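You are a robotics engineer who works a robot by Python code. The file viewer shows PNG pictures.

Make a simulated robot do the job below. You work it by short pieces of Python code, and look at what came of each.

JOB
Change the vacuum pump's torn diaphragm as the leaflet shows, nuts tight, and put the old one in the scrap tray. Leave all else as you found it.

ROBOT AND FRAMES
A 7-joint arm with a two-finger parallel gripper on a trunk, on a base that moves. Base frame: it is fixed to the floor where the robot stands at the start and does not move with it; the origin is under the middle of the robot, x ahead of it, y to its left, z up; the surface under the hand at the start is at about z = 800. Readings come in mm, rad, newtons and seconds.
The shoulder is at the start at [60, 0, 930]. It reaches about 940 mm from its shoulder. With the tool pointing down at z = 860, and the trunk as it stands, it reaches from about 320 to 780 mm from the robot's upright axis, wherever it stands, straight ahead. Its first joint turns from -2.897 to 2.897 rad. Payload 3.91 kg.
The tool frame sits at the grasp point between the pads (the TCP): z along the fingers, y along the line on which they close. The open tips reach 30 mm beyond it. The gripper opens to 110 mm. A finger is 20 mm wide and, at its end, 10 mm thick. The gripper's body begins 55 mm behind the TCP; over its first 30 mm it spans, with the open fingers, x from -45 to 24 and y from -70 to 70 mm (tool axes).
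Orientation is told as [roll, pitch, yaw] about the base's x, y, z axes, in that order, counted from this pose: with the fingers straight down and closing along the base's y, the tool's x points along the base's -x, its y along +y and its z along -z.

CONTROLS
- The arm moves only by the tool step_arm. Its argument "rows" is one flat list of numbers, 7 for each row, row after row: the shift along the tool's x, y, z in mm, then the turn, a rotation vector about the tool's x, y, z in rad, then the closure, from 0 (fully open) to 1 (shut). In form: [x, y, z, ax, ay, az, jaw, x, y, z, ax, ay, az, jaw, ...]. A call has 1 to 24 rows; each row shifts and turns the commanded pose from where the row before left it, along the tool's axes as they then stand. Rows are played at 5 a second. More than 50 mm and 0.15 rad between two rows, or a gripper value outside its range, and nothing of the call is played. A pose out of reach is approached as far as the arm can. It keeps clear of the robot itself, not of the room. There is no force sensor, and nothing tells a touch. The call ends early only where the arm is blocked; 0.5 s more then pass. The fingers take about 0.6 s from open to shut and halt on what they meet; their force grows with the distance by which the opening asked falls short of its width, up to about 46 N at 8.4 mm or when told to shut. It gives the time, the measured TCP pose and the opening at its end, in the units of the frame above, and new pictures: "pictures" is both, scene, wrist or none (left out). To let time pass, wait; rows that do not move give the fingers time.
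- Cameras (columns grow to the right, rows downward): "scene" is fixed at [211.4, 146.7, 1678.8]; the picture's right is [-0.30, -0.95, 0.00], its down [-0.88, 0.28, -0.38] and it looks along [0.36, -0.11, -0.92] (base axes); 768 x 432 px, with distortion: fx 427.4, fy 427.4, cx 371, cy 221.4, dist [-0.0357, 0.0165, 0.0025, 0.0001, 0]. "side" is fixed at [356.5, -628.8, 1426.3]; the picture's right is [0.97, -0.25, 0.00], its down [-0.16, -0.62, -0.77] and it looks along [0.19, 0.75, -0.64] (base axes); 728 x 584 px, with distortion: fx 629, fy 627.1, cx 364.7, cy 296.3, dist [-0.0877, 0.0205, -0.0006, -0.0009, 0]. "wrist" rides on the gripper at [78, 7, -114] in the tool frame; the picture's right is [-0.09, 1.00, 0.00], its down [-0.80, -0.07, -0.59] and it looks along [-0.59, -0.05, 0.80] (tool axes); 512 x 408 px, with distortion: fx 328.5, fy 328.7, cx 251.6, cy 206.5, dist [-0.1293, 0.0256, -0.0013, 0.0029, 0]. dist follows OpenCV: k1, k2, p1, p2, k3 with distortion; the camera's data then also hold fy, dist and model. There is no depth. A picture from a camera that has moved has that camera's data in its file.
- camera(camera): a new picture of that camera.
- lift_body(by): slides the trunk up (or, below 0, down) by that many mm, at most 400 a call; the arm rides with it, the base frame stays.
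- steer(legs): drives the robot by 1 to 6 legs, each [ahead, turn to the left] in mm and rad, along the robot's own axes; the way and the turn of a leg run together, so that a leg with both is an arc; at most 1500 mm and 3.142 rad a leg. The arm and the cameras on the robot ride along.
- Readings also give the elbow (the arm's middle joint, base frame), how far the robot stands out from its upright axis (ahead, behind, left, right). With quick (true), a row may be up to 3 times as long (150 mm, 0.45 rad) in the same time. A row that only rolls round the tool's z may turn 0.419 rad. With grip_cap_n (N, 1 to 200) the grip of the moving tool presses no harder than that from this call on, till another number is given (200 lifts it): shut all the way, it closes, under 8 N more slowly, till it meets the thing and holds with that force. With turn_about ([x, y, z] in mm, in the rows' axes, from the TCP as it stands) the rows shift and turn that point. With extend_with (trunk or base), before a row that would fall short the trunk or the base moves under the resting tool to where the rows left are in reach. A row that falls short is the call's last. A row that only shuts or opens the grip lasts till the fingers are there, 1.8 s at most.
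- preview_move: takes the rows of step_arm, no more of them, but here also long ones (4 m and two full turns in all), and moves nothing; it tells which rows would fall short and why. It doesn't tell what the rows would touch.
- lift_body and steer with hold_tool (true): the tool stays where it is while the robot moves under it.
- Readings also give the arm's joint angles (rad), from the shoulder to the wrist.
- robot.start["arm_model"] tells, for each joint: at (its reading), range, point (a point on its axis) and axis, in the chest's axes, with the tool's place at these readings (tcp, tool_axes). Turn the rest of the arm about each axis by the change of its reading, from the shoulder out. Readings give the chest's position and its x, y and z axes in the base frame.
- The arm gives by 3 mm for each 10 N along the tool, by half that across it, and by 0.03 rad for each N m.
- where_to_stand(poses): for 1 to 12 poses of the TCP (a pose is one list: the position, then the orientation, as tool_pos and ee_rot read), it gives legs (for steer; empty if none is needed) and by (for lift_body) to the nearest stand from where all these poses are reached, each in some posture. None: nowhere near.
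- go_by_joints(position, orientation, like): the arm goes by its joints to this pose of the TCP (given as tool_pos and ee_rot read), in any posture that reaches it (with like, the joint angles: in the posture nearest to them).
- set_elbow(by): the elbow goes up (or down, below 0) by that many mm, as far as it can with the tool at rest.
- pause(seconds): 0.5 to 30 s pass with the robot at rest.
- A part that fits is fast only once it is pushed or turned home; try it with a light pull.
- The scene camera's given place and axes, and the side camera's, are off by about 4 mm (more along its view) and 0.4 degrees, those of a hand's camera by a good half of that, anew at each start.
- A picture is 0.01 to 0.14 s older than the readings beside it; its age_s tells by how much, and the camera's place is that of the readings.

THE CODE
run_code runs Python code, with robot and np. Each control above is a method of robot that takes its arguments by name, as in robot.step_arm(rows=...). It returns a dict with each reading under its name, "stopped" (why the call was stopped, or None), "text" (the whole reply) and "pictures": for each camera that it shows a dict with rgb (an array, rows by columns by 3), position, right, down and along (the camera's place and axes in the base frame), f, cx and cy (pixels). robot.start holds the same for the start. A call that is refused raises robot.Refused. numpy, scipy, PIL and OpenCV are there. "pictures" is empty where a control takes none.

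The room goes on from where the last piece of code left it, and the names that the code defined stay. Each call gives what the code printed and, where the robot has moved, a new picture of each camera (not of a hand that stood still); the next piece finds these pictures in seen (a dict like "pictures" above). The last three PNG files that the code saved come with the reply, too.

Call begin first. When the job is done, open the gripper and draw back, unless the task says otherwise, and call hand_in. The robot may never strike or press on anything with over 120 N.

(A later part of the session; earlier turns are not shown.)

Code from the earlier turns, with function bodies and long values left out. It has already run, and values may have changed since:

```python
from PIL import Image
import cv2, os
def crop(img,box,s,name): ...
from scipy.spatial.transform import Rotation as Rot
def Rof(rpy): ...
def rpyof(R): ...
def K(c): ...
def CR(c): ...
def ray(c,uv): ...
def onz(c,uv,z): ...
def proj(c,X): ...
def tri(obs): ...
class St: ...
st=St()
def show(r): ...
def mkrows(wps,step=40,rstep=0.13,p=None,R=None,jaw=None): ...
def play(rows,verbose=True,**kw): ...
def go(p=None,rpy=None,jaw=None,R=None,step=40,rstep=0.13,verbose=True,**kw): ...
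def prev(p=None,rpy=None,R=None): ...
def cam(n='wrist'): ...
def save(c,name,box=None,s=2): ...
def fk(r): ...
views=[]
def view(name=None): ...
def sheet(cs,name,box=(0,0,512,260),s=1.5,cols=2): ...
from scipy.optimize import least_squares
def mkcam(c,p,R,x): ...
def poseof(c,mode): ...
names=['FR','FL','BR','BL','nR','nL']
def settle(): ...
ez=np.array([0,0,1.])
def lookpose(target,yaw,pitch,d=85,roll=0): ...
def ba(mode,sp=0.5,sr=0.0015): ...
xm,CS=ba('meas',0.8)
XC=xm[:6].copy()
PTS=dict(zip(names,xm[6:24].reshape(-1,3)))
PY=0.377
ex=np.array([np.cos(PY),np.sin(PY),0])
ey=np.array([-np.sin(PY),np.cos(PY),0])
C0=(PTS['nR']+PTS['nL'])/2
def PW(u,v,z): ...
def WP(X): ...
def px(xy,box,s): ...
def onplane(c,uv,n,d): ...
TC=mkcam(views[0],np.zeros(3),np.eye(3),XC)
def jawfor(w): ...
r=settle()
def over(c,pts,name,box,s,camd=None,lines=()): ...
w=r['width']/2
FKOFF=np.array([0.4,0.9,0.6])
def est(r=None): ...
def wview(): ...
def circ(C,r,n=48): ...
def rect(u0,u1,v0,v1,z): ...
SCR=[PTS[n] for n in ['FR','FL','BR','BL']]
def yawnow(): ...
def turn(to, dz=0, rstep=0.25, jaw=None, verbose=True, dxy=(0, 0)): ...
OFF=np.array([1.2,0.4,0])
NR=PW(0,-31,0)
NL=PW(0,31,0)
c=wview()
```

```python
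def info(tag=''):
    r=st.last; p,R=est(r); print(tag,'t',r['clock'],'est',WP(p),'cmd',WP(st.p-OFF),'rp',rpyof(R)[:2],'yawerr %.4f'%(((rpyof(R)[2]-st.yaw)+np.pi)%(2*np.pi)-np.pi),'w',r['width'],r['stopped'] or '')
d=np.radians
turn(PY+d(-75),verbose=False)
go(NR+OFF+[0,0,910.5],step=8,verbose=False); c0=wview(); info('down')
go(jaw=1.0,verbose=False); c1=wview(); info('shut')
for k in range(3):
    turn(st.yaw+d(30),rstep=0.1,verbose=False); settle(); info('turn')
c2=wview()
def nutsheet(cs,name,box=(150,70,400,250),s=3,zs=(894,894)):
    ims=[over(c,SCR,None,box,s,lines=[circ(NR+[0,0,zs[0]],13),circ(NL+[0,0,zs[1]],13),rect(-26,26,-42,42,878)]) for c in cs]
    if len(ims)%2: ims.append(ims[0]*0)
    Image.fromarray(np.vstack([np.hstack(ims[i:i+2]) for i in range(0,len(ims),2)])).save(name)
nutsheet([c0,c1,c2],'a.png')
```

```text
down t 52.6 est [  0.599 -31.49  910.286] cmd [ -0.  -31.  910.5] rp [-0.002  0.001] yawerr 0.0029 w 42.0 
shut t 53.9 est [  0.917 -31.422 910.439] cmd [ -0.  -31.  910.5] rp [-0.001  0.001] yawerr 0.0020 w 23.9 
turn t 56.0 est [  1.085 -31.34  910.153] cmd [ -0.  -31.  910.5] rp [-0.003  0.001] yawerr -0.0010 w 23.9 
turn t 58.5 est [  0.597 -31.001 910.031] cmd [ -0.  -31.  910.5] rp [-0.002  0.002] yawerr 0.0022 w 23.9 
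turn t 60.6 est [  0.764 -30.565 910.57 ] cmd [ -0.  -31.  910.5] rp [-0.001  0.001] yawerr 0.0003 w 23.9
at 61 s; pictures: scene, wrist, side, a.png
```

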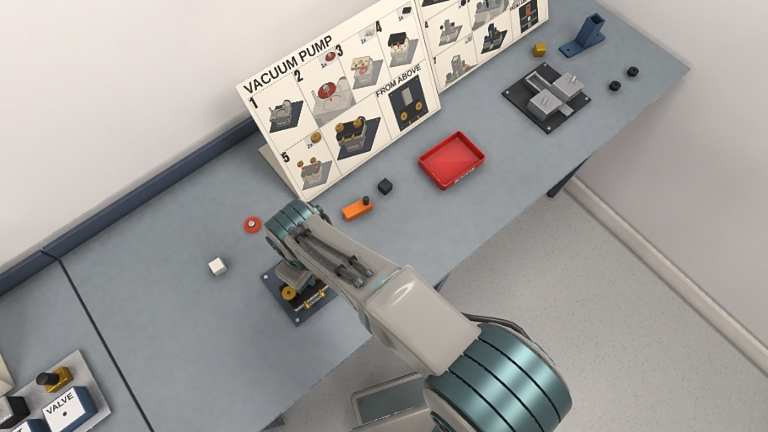

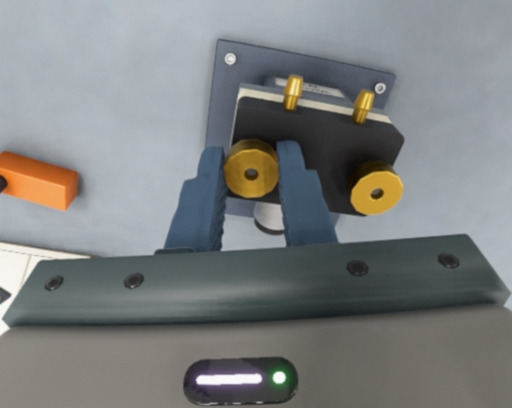

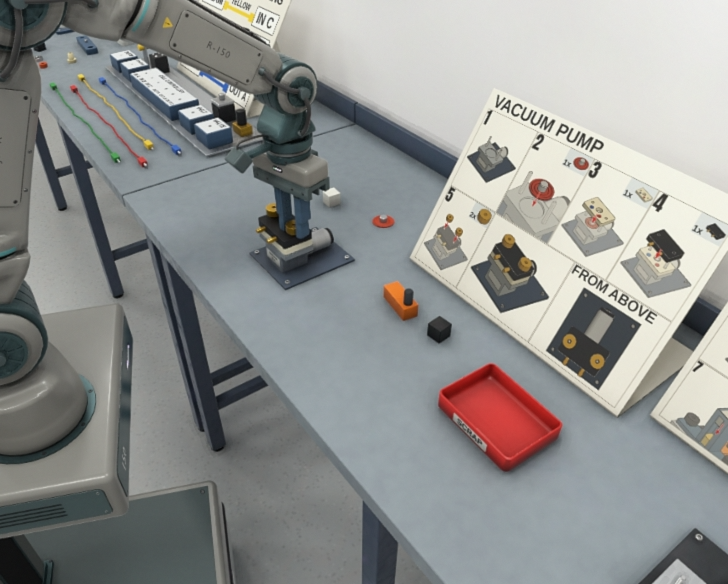

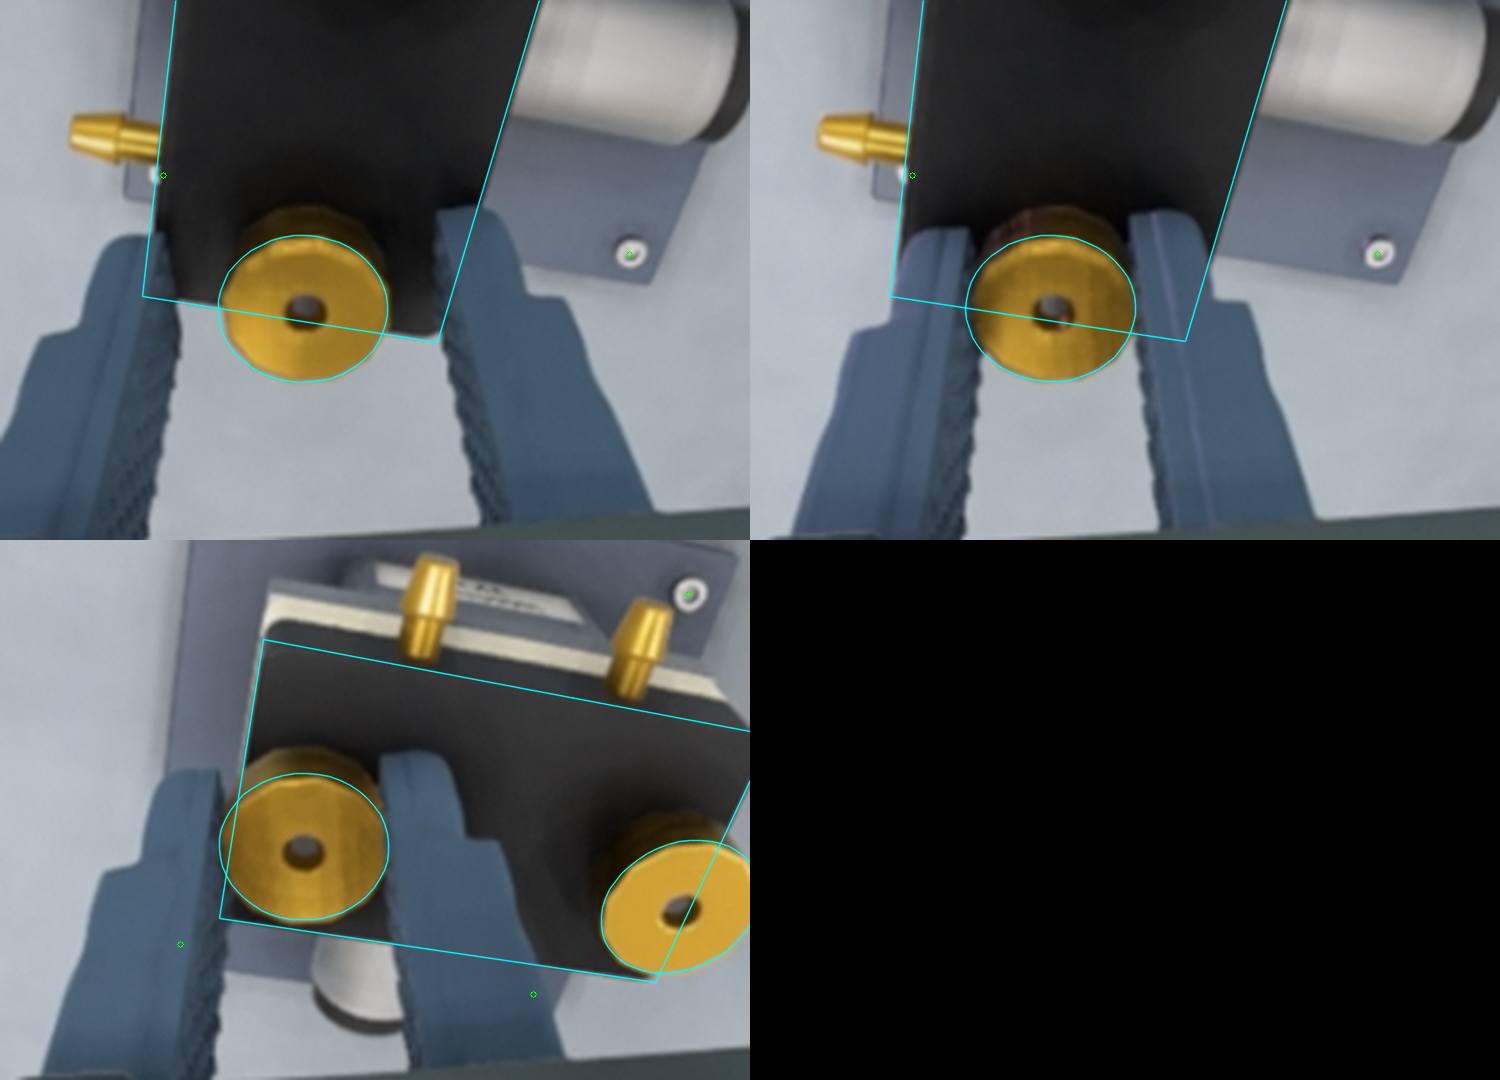

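```python
def hole(c,X,rad=9):
    # centroid of the dark/grey bore in a brass nut, near the projection of X
    uv=proj(c,X)[0]
    img=cv2.resize(c['rgb'],None,fx=4,fy=4,interpolation=cv2.INTER_CUBIC).astype(float)
    for it in range(4):
        cx,cy=(uv+0.5)*4-0.5; yy,xx=np.mgrid[int(cy)-60:int(cy)+61,int(cx)-60:int(cx)+61]
        g=(img[yy,xx,0]-img[yy,xx,2]); rr=np.hypot(xx-cx,(yy-cy)*1.1)
        ref=np.median(g[(rr>rad*4)&(rr<rad*4+12)]); lo=np.percentile(g[rr<rad*4],10)
        m=(g<(ref+lo)/2+0.1*(ref-lo))&(rr<rad*4+4)
        uv=(np.array([xx[m].mean(),yy[m].mean()])+0.5)/4-0.5
    return uv
def nutz(c,N,z0=894):
    uv=hole(c,N+[0,0,z0]); o,v=ray(c,uv); t=((N-o)[:2]@v[:2])/(v[:2]@v[:2]); X=o+t*v
    return round(X[2],2),np.round(WP(X)[:2],2)
for c in (views[-4],c0,c1,c2): print(nutz(c,NR),nutz(c,NL) if c is c2 or c is views[-4] else '')
turn(PY+d(135),verbose=False); settle(); info('turned 210')
go(jaw=jawfor(42),verbose=False); settle(); info('open')
turn(PY+d(-135),rstep=0.4,verbose=False); settle(); info('back')
go(jaw=1.0,verbose=False); settle(); info('shut')
turn(PY+d(15),verbose=False); c3=wview(); info('turned 360'); print(nutz(c3,NR),nutz(c3,NL))
nutsheet([c2,c3],'a.png')
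```

```text
(np.float64(894.52), array([  0.06, -31.3 ])) (np.float64(894.13), array([ 0.2, 30.8]))
(np.float64(893.57), array([  0.44, -30.92])) 
(np.float64(893.67), array([  0.53, -30.91])) 
(np.float64(894.38), array([  0.01, -31.04])) (np.float64(894.34), array([ 0.01, 30.99]))
turned 210 t 63.7 est [  0.017 -31.323 910.068] cmd [ -0.  -31.  910.5] rp [-0.002  0.001] yawerr -0.0005 w 23.9 
open t 65.2 est [ -0.008 -31.229 910.09 ] cmd [ -0.  -31.  910.5] rp [-0.002  0.001] yawerr -0.0004 w 42.1 
back t 68.6 est [ -0.591 -31.531 910.726] cmd [ -0.  -31.  910.5] rp [-0.002 -0.001] yawerr -0.0015 w 42.1 
shut t 69.6 est [ -0.591 -31.531 910.676] cmd [ -0.  -31.  910.5] rp [-0.002 -0.001] yawerr -0.0015 w 24.1 
turned 360 t 72.8 est [  1.779 -30.807 910.491] cmd [ -0.  -31.  910.5] rp [-0.002 -0.004] yawerr 0.0083 w 24.1 
(np.float64(896.12), array([  0.07, -31.41])) (np.float64(894.43), array([ 0.58, 30.42]))
at 73 s; pictures: scene, wrist, side, a.png
```

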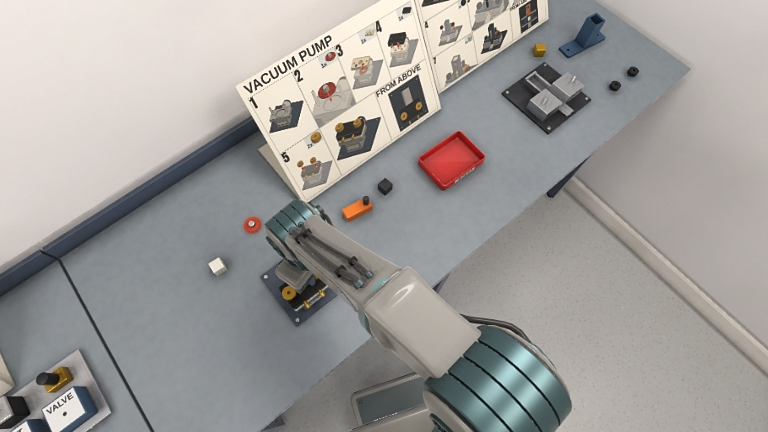

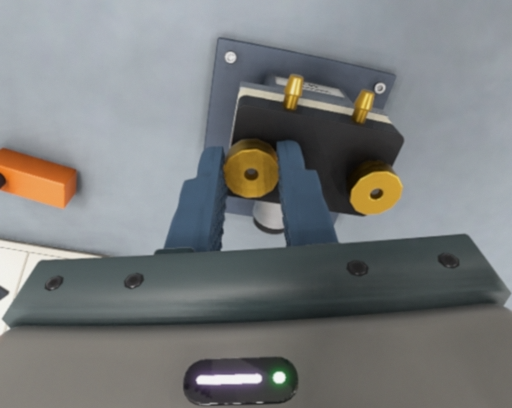

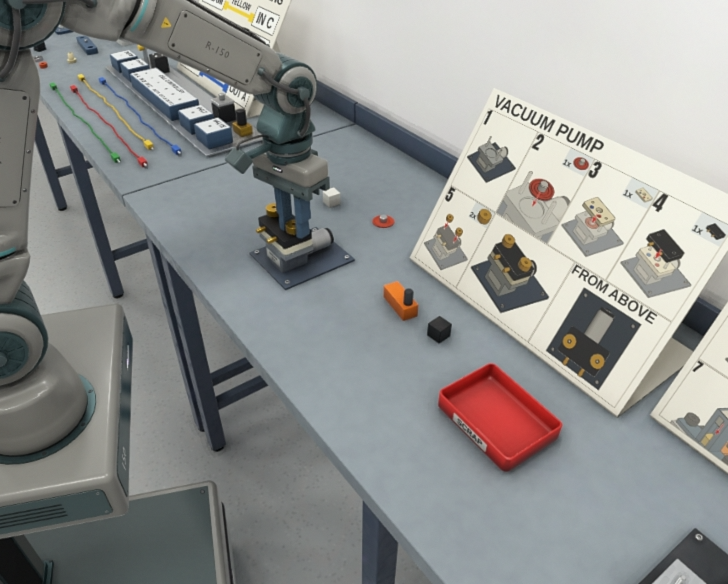

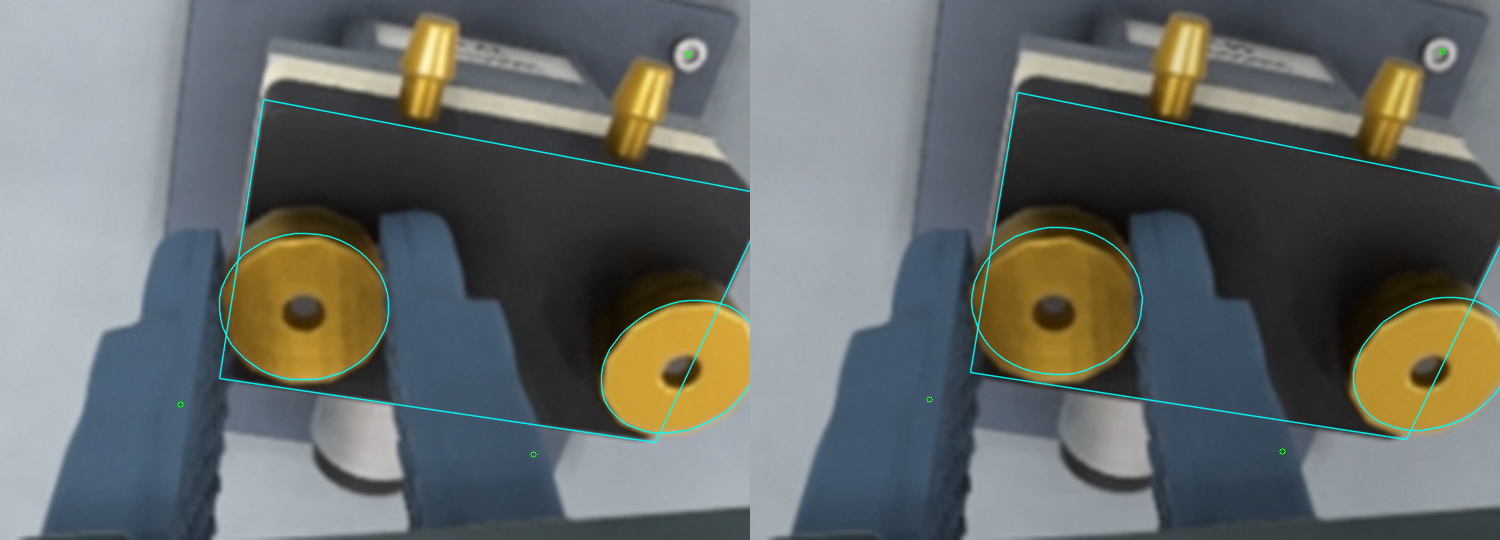

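```python
turn(PY+d(30),verbose=False); c4=wview(); info('15 more')
turn(PY+d(135),verbose=False); settle(); info('turned 480')
tot=480
def stroke(dz=0.0,a0=-135,a1=135,v=True):
    go(jaw=jawfor(42),verbose=False); 
    turn(PY+d(a0),rstep=0.4,verbose=False); settle()
    if v: info(' open')
    go(jaw=1.0,verbose=False); settle()
    turn(PY+d(a1),dz=dz,verbose=False); settle()
    if v: info(' end ')
stroke(0.5); tot+=270
stroke(0.5,a1=15); tot+=150
c5=wview(); print(tot,nutz(c5,NR),nutz(c5,NL))
sheet([c2,c3,c4,c5],'a.png',box=(200,125,310,210),s=7)
```

```text
15 more t 74.0 est [  1.726 -30.329 910.775] cmd [ -0.  -31.  910.5] rp [-0.002 -0.005] yawerr 0.0038 w 24.1 
turned 480 t 76.4 est [ -0.49  -30.237 910.612] cmd [ -0.  -31.  910.5] rp [-0.001 -0.002] yawerr 0.0041 w 24.1 
 open t 80.5 est [  1.226 -31.344 910.433] cmd [ -0.  -31.  910.5] rp [-0.004 -0.   ] yawerr -0.0027 w 42.2 
 end  t 86.2 est [  0.255 -31.246 910.893] cmd [ -0. -31. 911.] rp [-0.001  0.   ] yawerr 0.0012 w 23.9 
 open t 90.3 est [  0.488 -30.128 910.038] cmd [ -0. -31. 911.] rp [-0.002 -0.001] yawerr -0.0009 w 42.3 
 end  t 94.4 est [  0.159 -30.3   910.324] cmd [ -0.  -31.  911.5] rp [-0.002  0.001] yawerr 0.0029 w 24.4 
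900 (np.float64(896.63), array([ -0.07, -30.58])) (np.float64(894.1), array([-0.15, 31.15]))
at 95 s; pictures: scene, wrist, side, a.png
```

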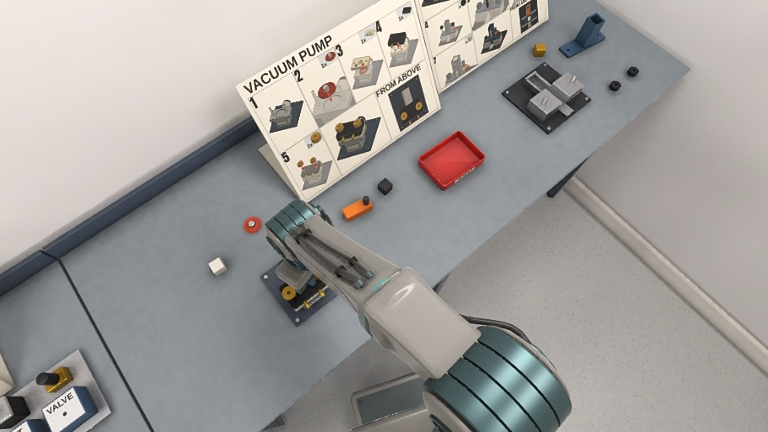

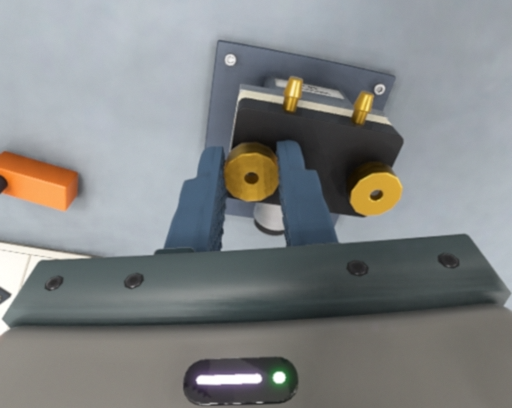

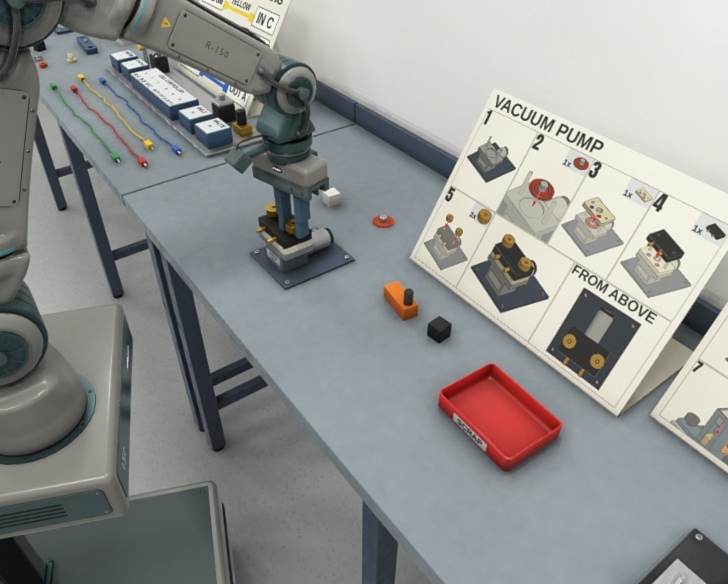

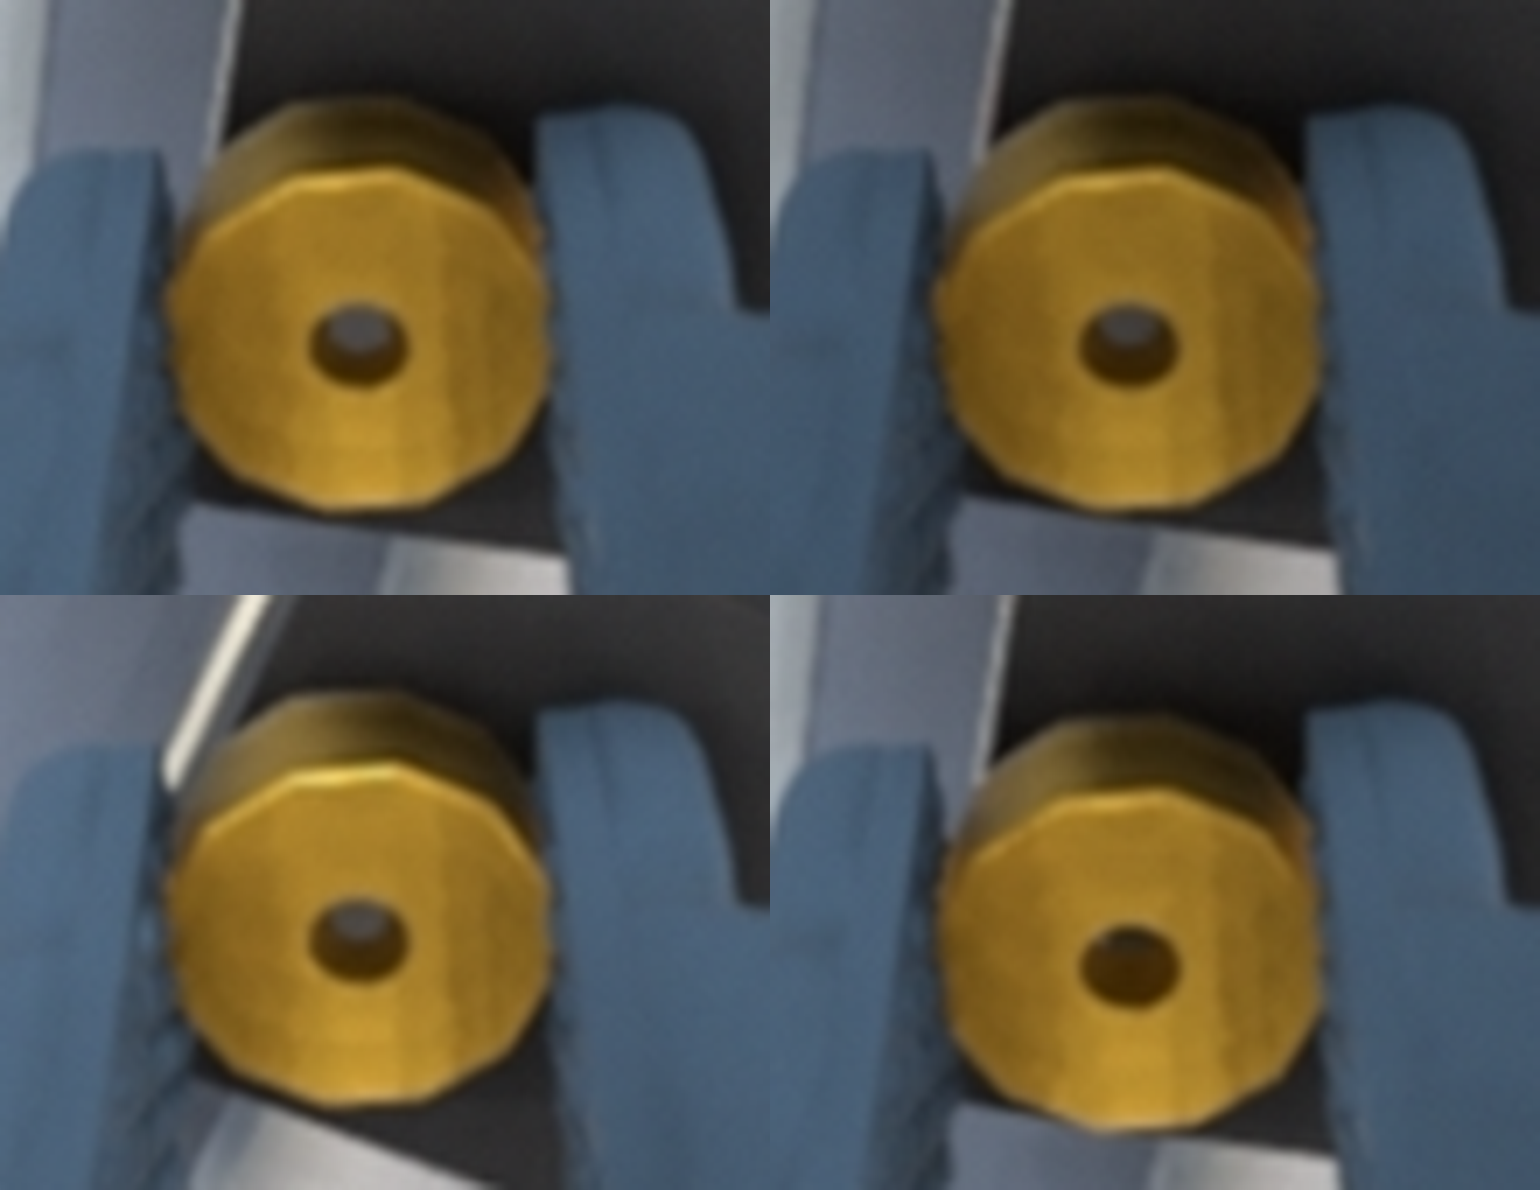

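```python
def pull(h=4.0):
    z0=est()[0][2]
    go(st.p+[0,0,h],step=2,verbose=False); settle(); z1=est()[0][2]
    return z1-z0
def unpull(h=4.0): go(st.p-[0,0,h],step=2,verbose=False); settle()
turn(PY+d(135),dz=0.3,verbose=False); settle(); tot+=120
for k in range(4):
    g=pull(); print(tot,'rise under pull %.2f'%g); info('  pulled')
    if g>2.8: break
    unpull()
    if k==3: break
    st.p=st.p; go(jaw=jawfor(42),verbose=False); go(st.p+[0,0,0.3],verbose=False)
    stroke(0.75,v=False); tot+=270
    c=wview(); info('  end'); print(nutz(c,NR,894+tot/360))
sheet([c5,wview()],'a.png',box=(200,125,310,210),s=7)
```

```text
1020 rise under pull -0.29
  pulled t 98.8 est [  0.121 -31.192 911.297] cmd [ -0.  -31.  915.8] rp [-0.001 -0.003] yawerr 0.0022 w 24.4 
  end t 111.1 est [  0.154 -30.524 911.555] cmd [ -0.   -31.   912.85] rp [-0. -0.] yawerr 0.0000 w 24.1 
(np.float64(897.83), array([  0.58, -30.51]))
1290 rise under pull 0.70
  pulled t 112.2 est [  0.121 -30.109 912.26 ] cmd [ -0.   -31.   916.85] rp [-0. -0.] yawerr -0.0016 w 24.1 
  end t 124.3 est [  1.295 -30.005 911.174] cmd [ -0.  -31.  913.9] rp [0.001 0.001] yawerr -0.0014 w 24.3 
(np.float64(899.24), array([  1.42, -29.8 ]))
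1560 rise under pull 2.97
  pulled t 125.4 est [  1.315 -30.701 914.14 ] cmd [ -0.  -31.  917.9] rp [0.001 0.002] yawerr -0.0022 w 24.3
at 126 s; pictures: scene, wrist, side, a.png
```

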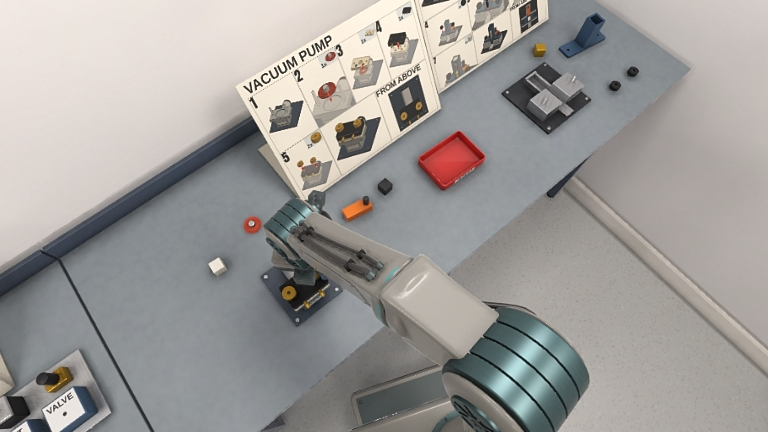

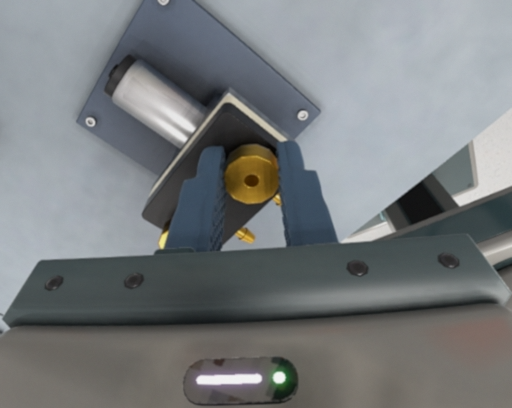

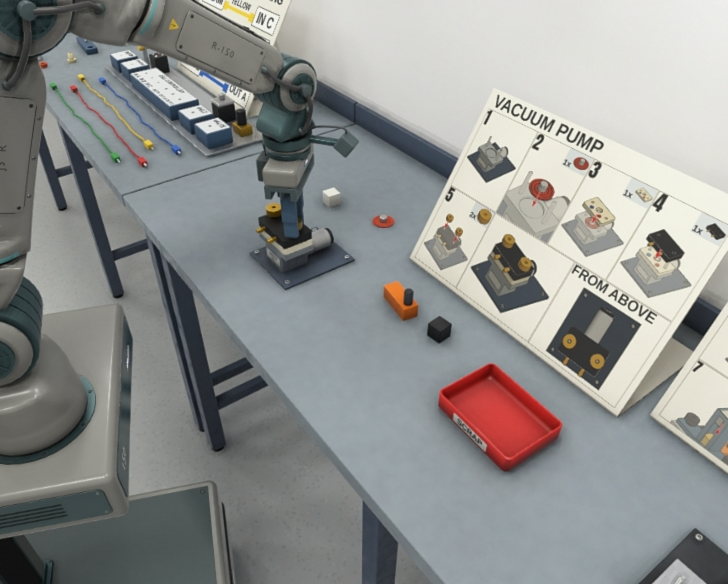

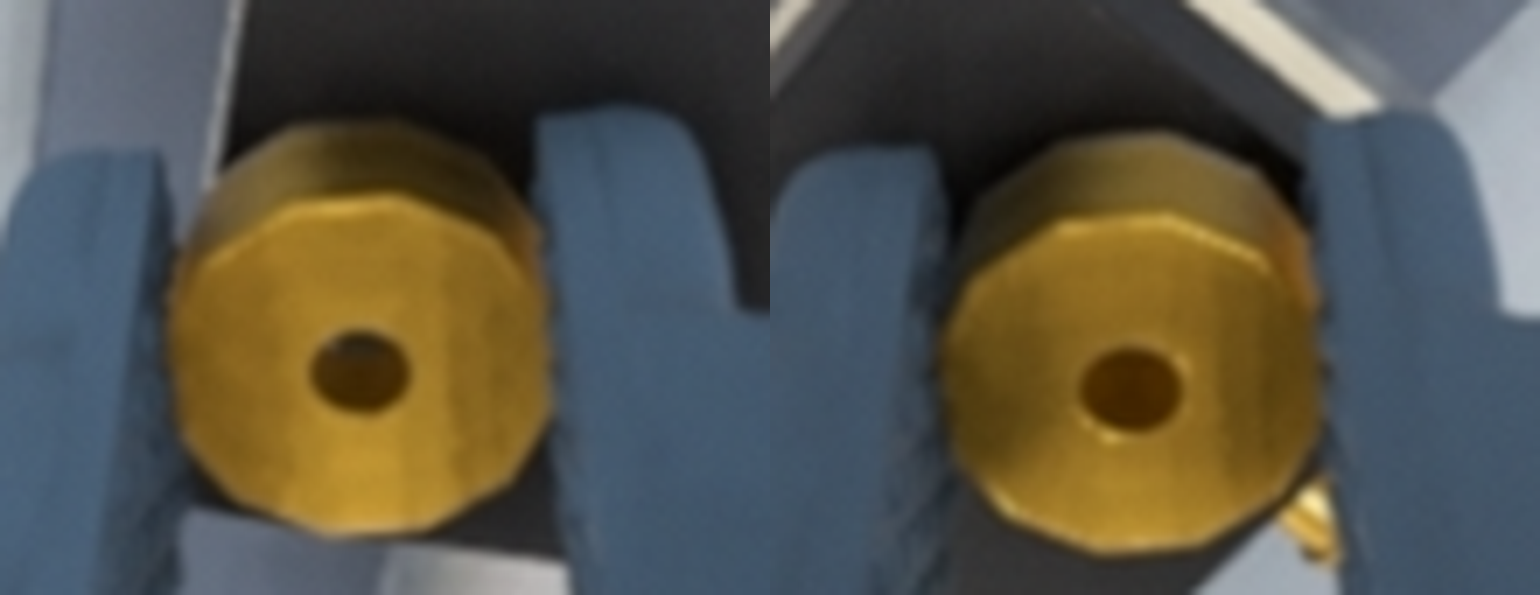

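```python
for k in range(2):
    g=pull(3); print('rise %.2f'%g); info('  pulled')
    if g<1.8: break
c=wview(); print(nutz(c,NR,905)); print(st.last['text'])
sheet([views[-2],c],'a.png',box=(170,110,340,230),s=4.5)
```

```text
rise 3.21
  pulled t 127.3 est [  1.41  -29.72  917.352] cmd [ -0.  -31.  920.9] rp [0.001 0.003] yawerr -0.0013 w 24.3 
rise 2.54
  pulled t 128.5 est [  0.482 -29.552 919.89 ] cmd [ -0.  -31.  923.9] rp [0.001 0.002] yawerr -0.0015 w 24.3 
(np.float64(909.28), array([  1.25, -29.96]))
clock: 129.0
tool_pos: [455.3, 183.5, 919.5]
ee_rot: [0.002, 0.001, 2.731]
width: 24.3
joint angles: [-0.08, 0.255, 0.412, 1.932, -0.124, 0.977, -2.183]
elbow: [188.6, 22.8, 1287.2]
trunk travel left (down, up): [-375.0, 235.0]
robot x, y, heading: [1.8, -0.3, 0.0]
stands out: [551.0, 250.0, 258.0, 258.0]
chest position: [0.6, 1.3, 929.8]
chest axes: [[1.0, 0.0, -0.0001], [0.0, 1.0, -0.0001], [0.0001, 0.0001, 1.0]]
at 129 s; pictures: scene, wrist, side, a.png
```

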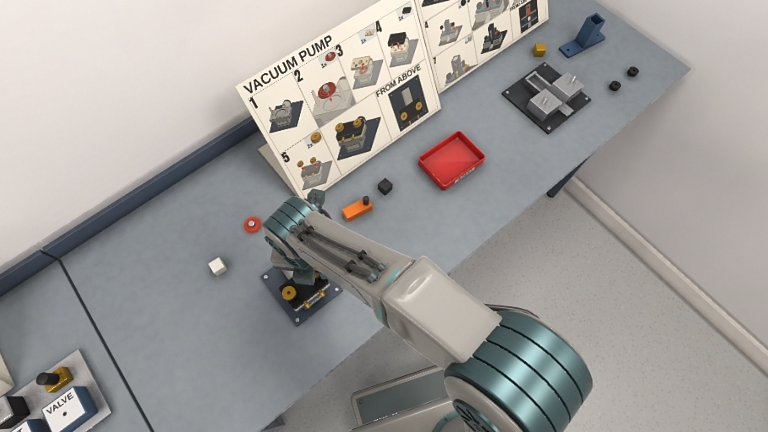

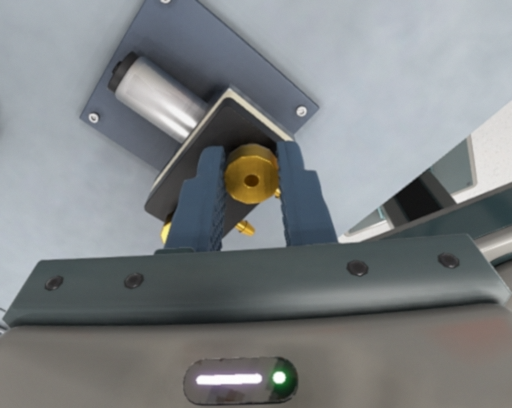

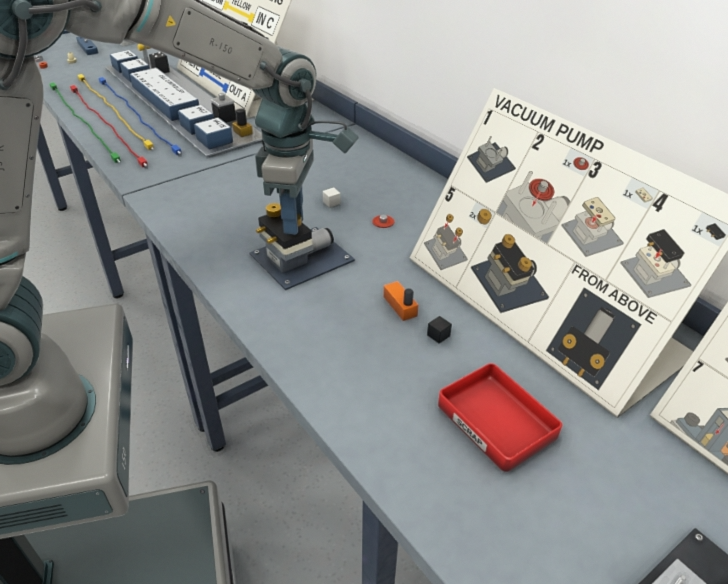

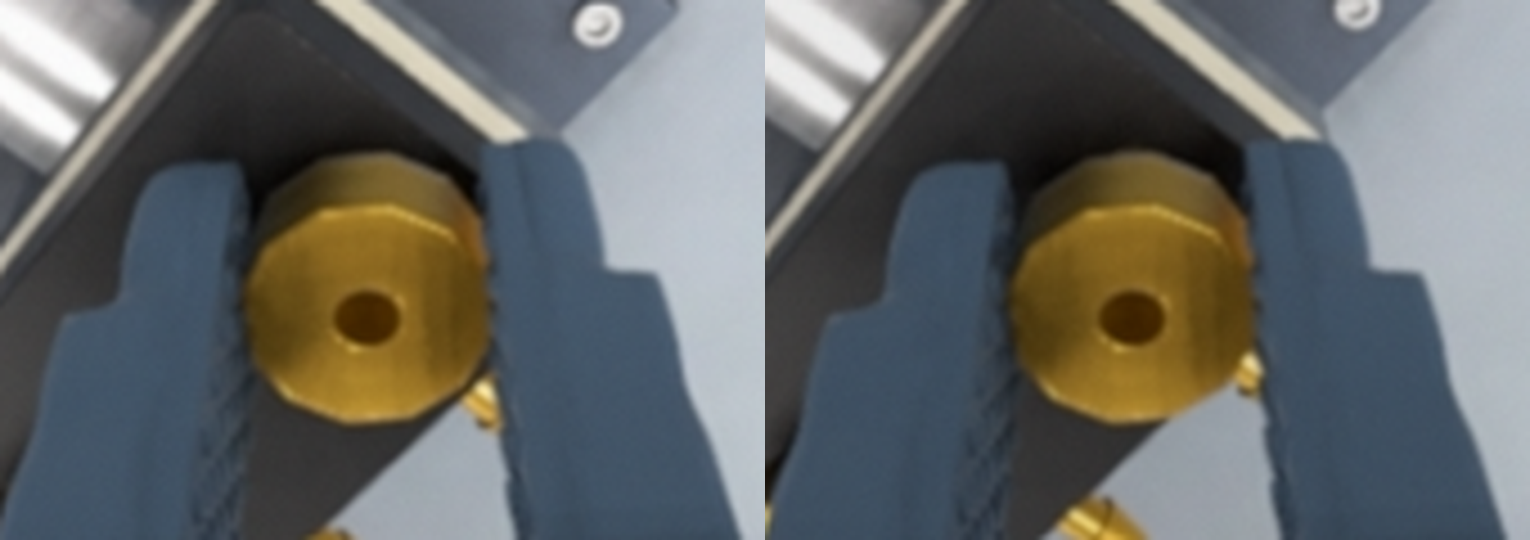

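```python
go(st.p+[0,0,12],step=4,verbose=False); go(st.p+[0,0,25],step=15,verbose=False)
turn(PY,verbose=False)
def screwdet(c,uv0):
    img=c['rgb'].astype(float).mean(2); uv=np.array(uv0,float)
    if not(8<uv[0]<503 and 8<uv[1]<235): return None
    big=cv2.resize(img,None,fx=4,fy=4,interpolation=cv2.INTER_CUBIC)
    cx,cy=((uv+0.5)*4-0.5).astype(int); x0,y0=max(cx-48,0),max(cy-48,0); sub=big[y0:cy+49,x0:cx+49]
    bg=np.percentile(sub,30); pk=np.percentile(sub,99.5)
    if pk-bg<45: return None
    from scipy import ndimage as ni
    m=ni.binary_fill_holes(sub>bg+0.55*(pk-bg)); lab,n=ni.label(m); best=None
    for i in range(1,n+1):
        ys,xs=np.nonzero(lab==i)
        if len(xs)<150 or xs.min()==0 or ys.min()==0 or xs.max()==sub.shape[1]-1 or ys.max()==sub.shape[0]-1: continue
        hull=cv2.convexHull(np.c_[xs,ys].astype(np.int32)); M=cv2.moments(hull)
        if M['m00']<300: continue
        q=np.array([M['m10']/M['m00']+x0,M['m01']/M['m00']+y0]); ar=(np.ptp(xs)+1)/(np.ptp(ys)+1)
        if not 0.65<ar<1.7 or len(xs)<0.6*M['m00']: continue
        dd=np.hypot(*(q-[cx,cy]))
        if dd<26 and (best is None or dd<best[0]): best=(dd,(q+0.5)/4-0.5)
    return None if best is None else best[1]
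BIAS=np.zeros(3)
def fix(c,extra=(),use=None,verbose=True):
    # refine the tool pose of view c from the base screws (and extra (X,uv) pairs)
    ob=[]
    for i,X in enumerate(SCR):
        if use is not None and i not in use: continue
        uv=screwdet(c,proj(c,X)[0])
        if uv is not None: ob.append((X,uv))
    ob+=list(extra)
    p0,R0_=est(c['r'])
    def cm(x): return mkcam(c,p0+x[:3],Rot.from_rotvec(x[3:]).as_matrix()@R0_,XC)
    def res(x): 
        k=cm(x); return np.concatenate([(proj(k,X)[0]-uv)/0.25 for X,uv in ob]+[x[:2]/1.2,x[2:3]/0.6,x[3:]/0.0015])
    s=least_squares(res,np.zeros(6),x_scale='jac'); k=cm(s.x); k['tp']=p0+s.x[:3]; k['tR']=Rot.from_rotvec(s.x[3:]).as_matrix()@R0_
    if verbose: print('fix n',len(ob),'shift',s.x[:3],'rot',s.x[3:]*1000,'res',np.abs(s.fun[:-6]).max()*0.25 if ob else None,'tool',WP(k['tp']))
    return k
c=wview(); info(); k=fix(c)
go(PW(25,-60,st.p[2]),verbose=False); c2_=wview(); info(); k2=fix(c2_)
for v_ in (c0,c2,c3,c5): fix(v_)
nutsheet([k,k2],'a.png',box=(160,20,410,220))
```

```text
t 133.8 est [  0.564 -29.863 958.355] cmd [ -0.  -31.  960.9] rp [-0.004 -0.001] yawerr 0.0003 w 0.0 
fix n 3 shift [-0.844 -0.495 -0.761] rot [-0.306 -0.072  0.309] res 0.27996874199334343 tool [ -0.403 -30.012 957.594]
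 t 135.0 est [ 25.71  -59.717 956.327] cmd [ 23.737 -59.93  960.9  ] rp [-0.003  0.   ] yawerr 0.0011 w 0.0 
fix n 2 shift [-0.652 -0.417 -0.121] rot [-0.162  0.144 -0.618] res 0.09673057641401783 tool [ 24.95  -59.864 956.206]
fix n 2 shift [-0.231 -0.554 -0.337] rot [-0.252  0.165  0.218] res 0.06676268532874019 tool [  0.18  -31.92  909.949]
fix n 2 shift [ 0.193  0.041 -0.679] rot [-0.278 -0.284  0.142] res 0.1675467684145815 tool [  0.958 -30.598 909.891]
fix n 2 shift [-0.697  0.166 -0.551] rot [-0.276 -0.121  0.539] res 0.1512349925820331 tool [  1.193 -30.397 909.941]
fix n 2 shift [ 0.306 -0.162 -0.42 ] rot [-0.149 -0.185 -0.185] res 0.11696691741389031 tool [  0.365 -30.585 909.904]
at 135 s; pictures: scene, wrist, side, a.png
```

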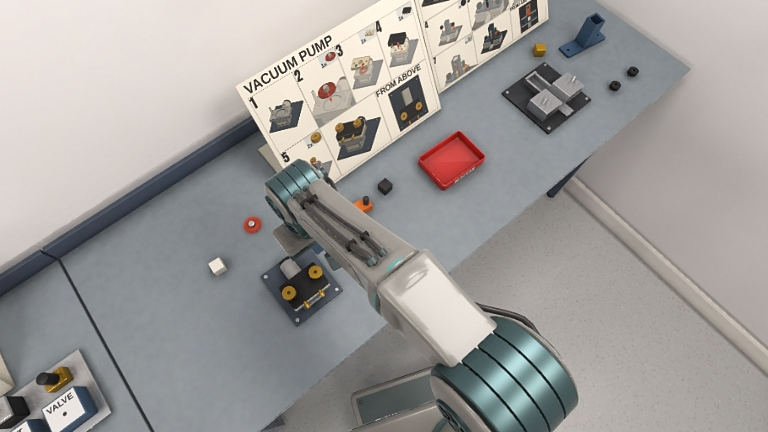

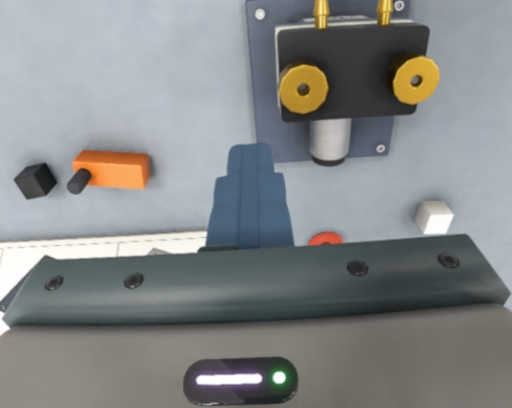

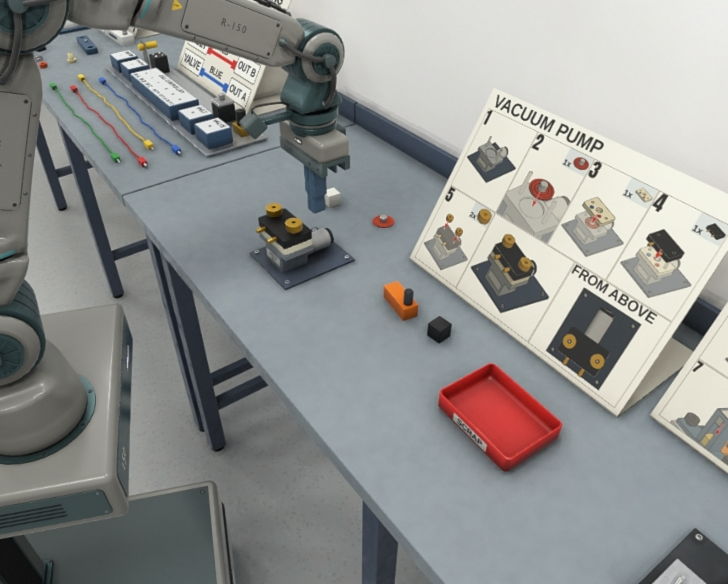

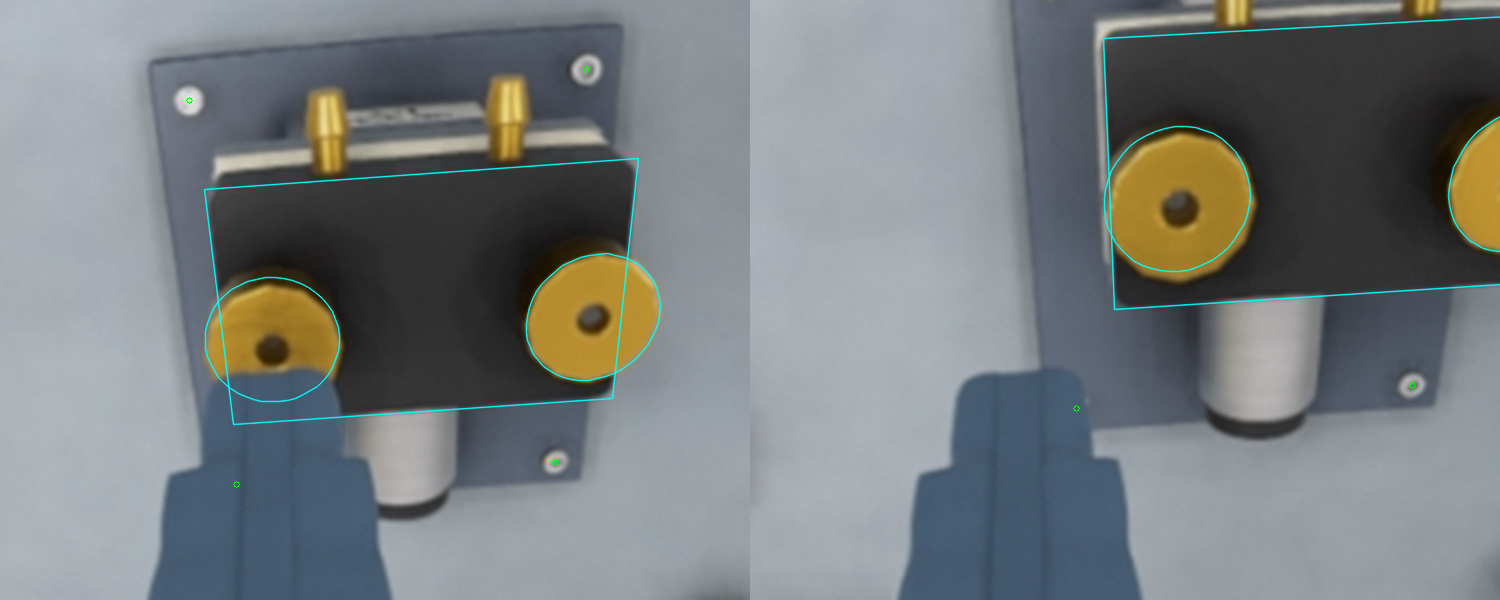

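```python
print(nutz(k,NR,899),nutz(k,NL),nutz(k2,NR,899))
go(PW(0,0,985),jaw=0.0,verbose=False)
p,R=lookpose(PW(0,-10,885),PY,-0.65,d=75); print(p); prev(p,R=R); go(p,R=R); c=wview(); kk=fix(c)
over(kk,SCR,'a.png',(150,30,380,220),5.5,lines=[circ(NR+[0,0,898.5],13),circ(NL+[0,0,894],13),rect(-26,26,-42,42,878)]);
print(nutz(kk,NR,899),nutz(kk,NL))
save(c,'b.png',(150,30,380,220),5.5)
go(PW(0,0,985),[0,0,PY]); st.yaw=PY
```

```text
(np.float64(914.95), array([  0.1, -29.8])) (np.float64(893.65), array([-0.01, 31.02])) (np.float64(898.07), array([ -0.01, -30.97]))
[399.978 183.971 948.402]
every row is in reach
t 137.9 pos [400.  184.6 945. ] rot [ 0.001 -0.655  0.374] w 110.1 stop None | cmd [399.978 183.971 948.402] [ 0.    -0.65   0.377] | q [-0.276 -0.166  0.251  2.456 -0.281  0.209  0.421]
fix n 0 shift [0. 0. 0.] rot [0. 0. 0.] res None tool [-50.757  -8.58  945.225]
(np.float64(908.38), array([  0.2 , -29.69])) (np.float64(900.06), array([-0.18, 31.99]))
t 140.0 pos [442.7 208.9 981.7] rot [ 0.004 -0.002  0.377] w 110.1 stop None | cmd [444.971 211.965 985.   ] [0.    0.    0.377] | q [-0.384  0.171  0.127  1.829 -0.019  1.141  0.14 ]
at 140 s; pictures: scene, wrist, side, a.png, b.png
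```

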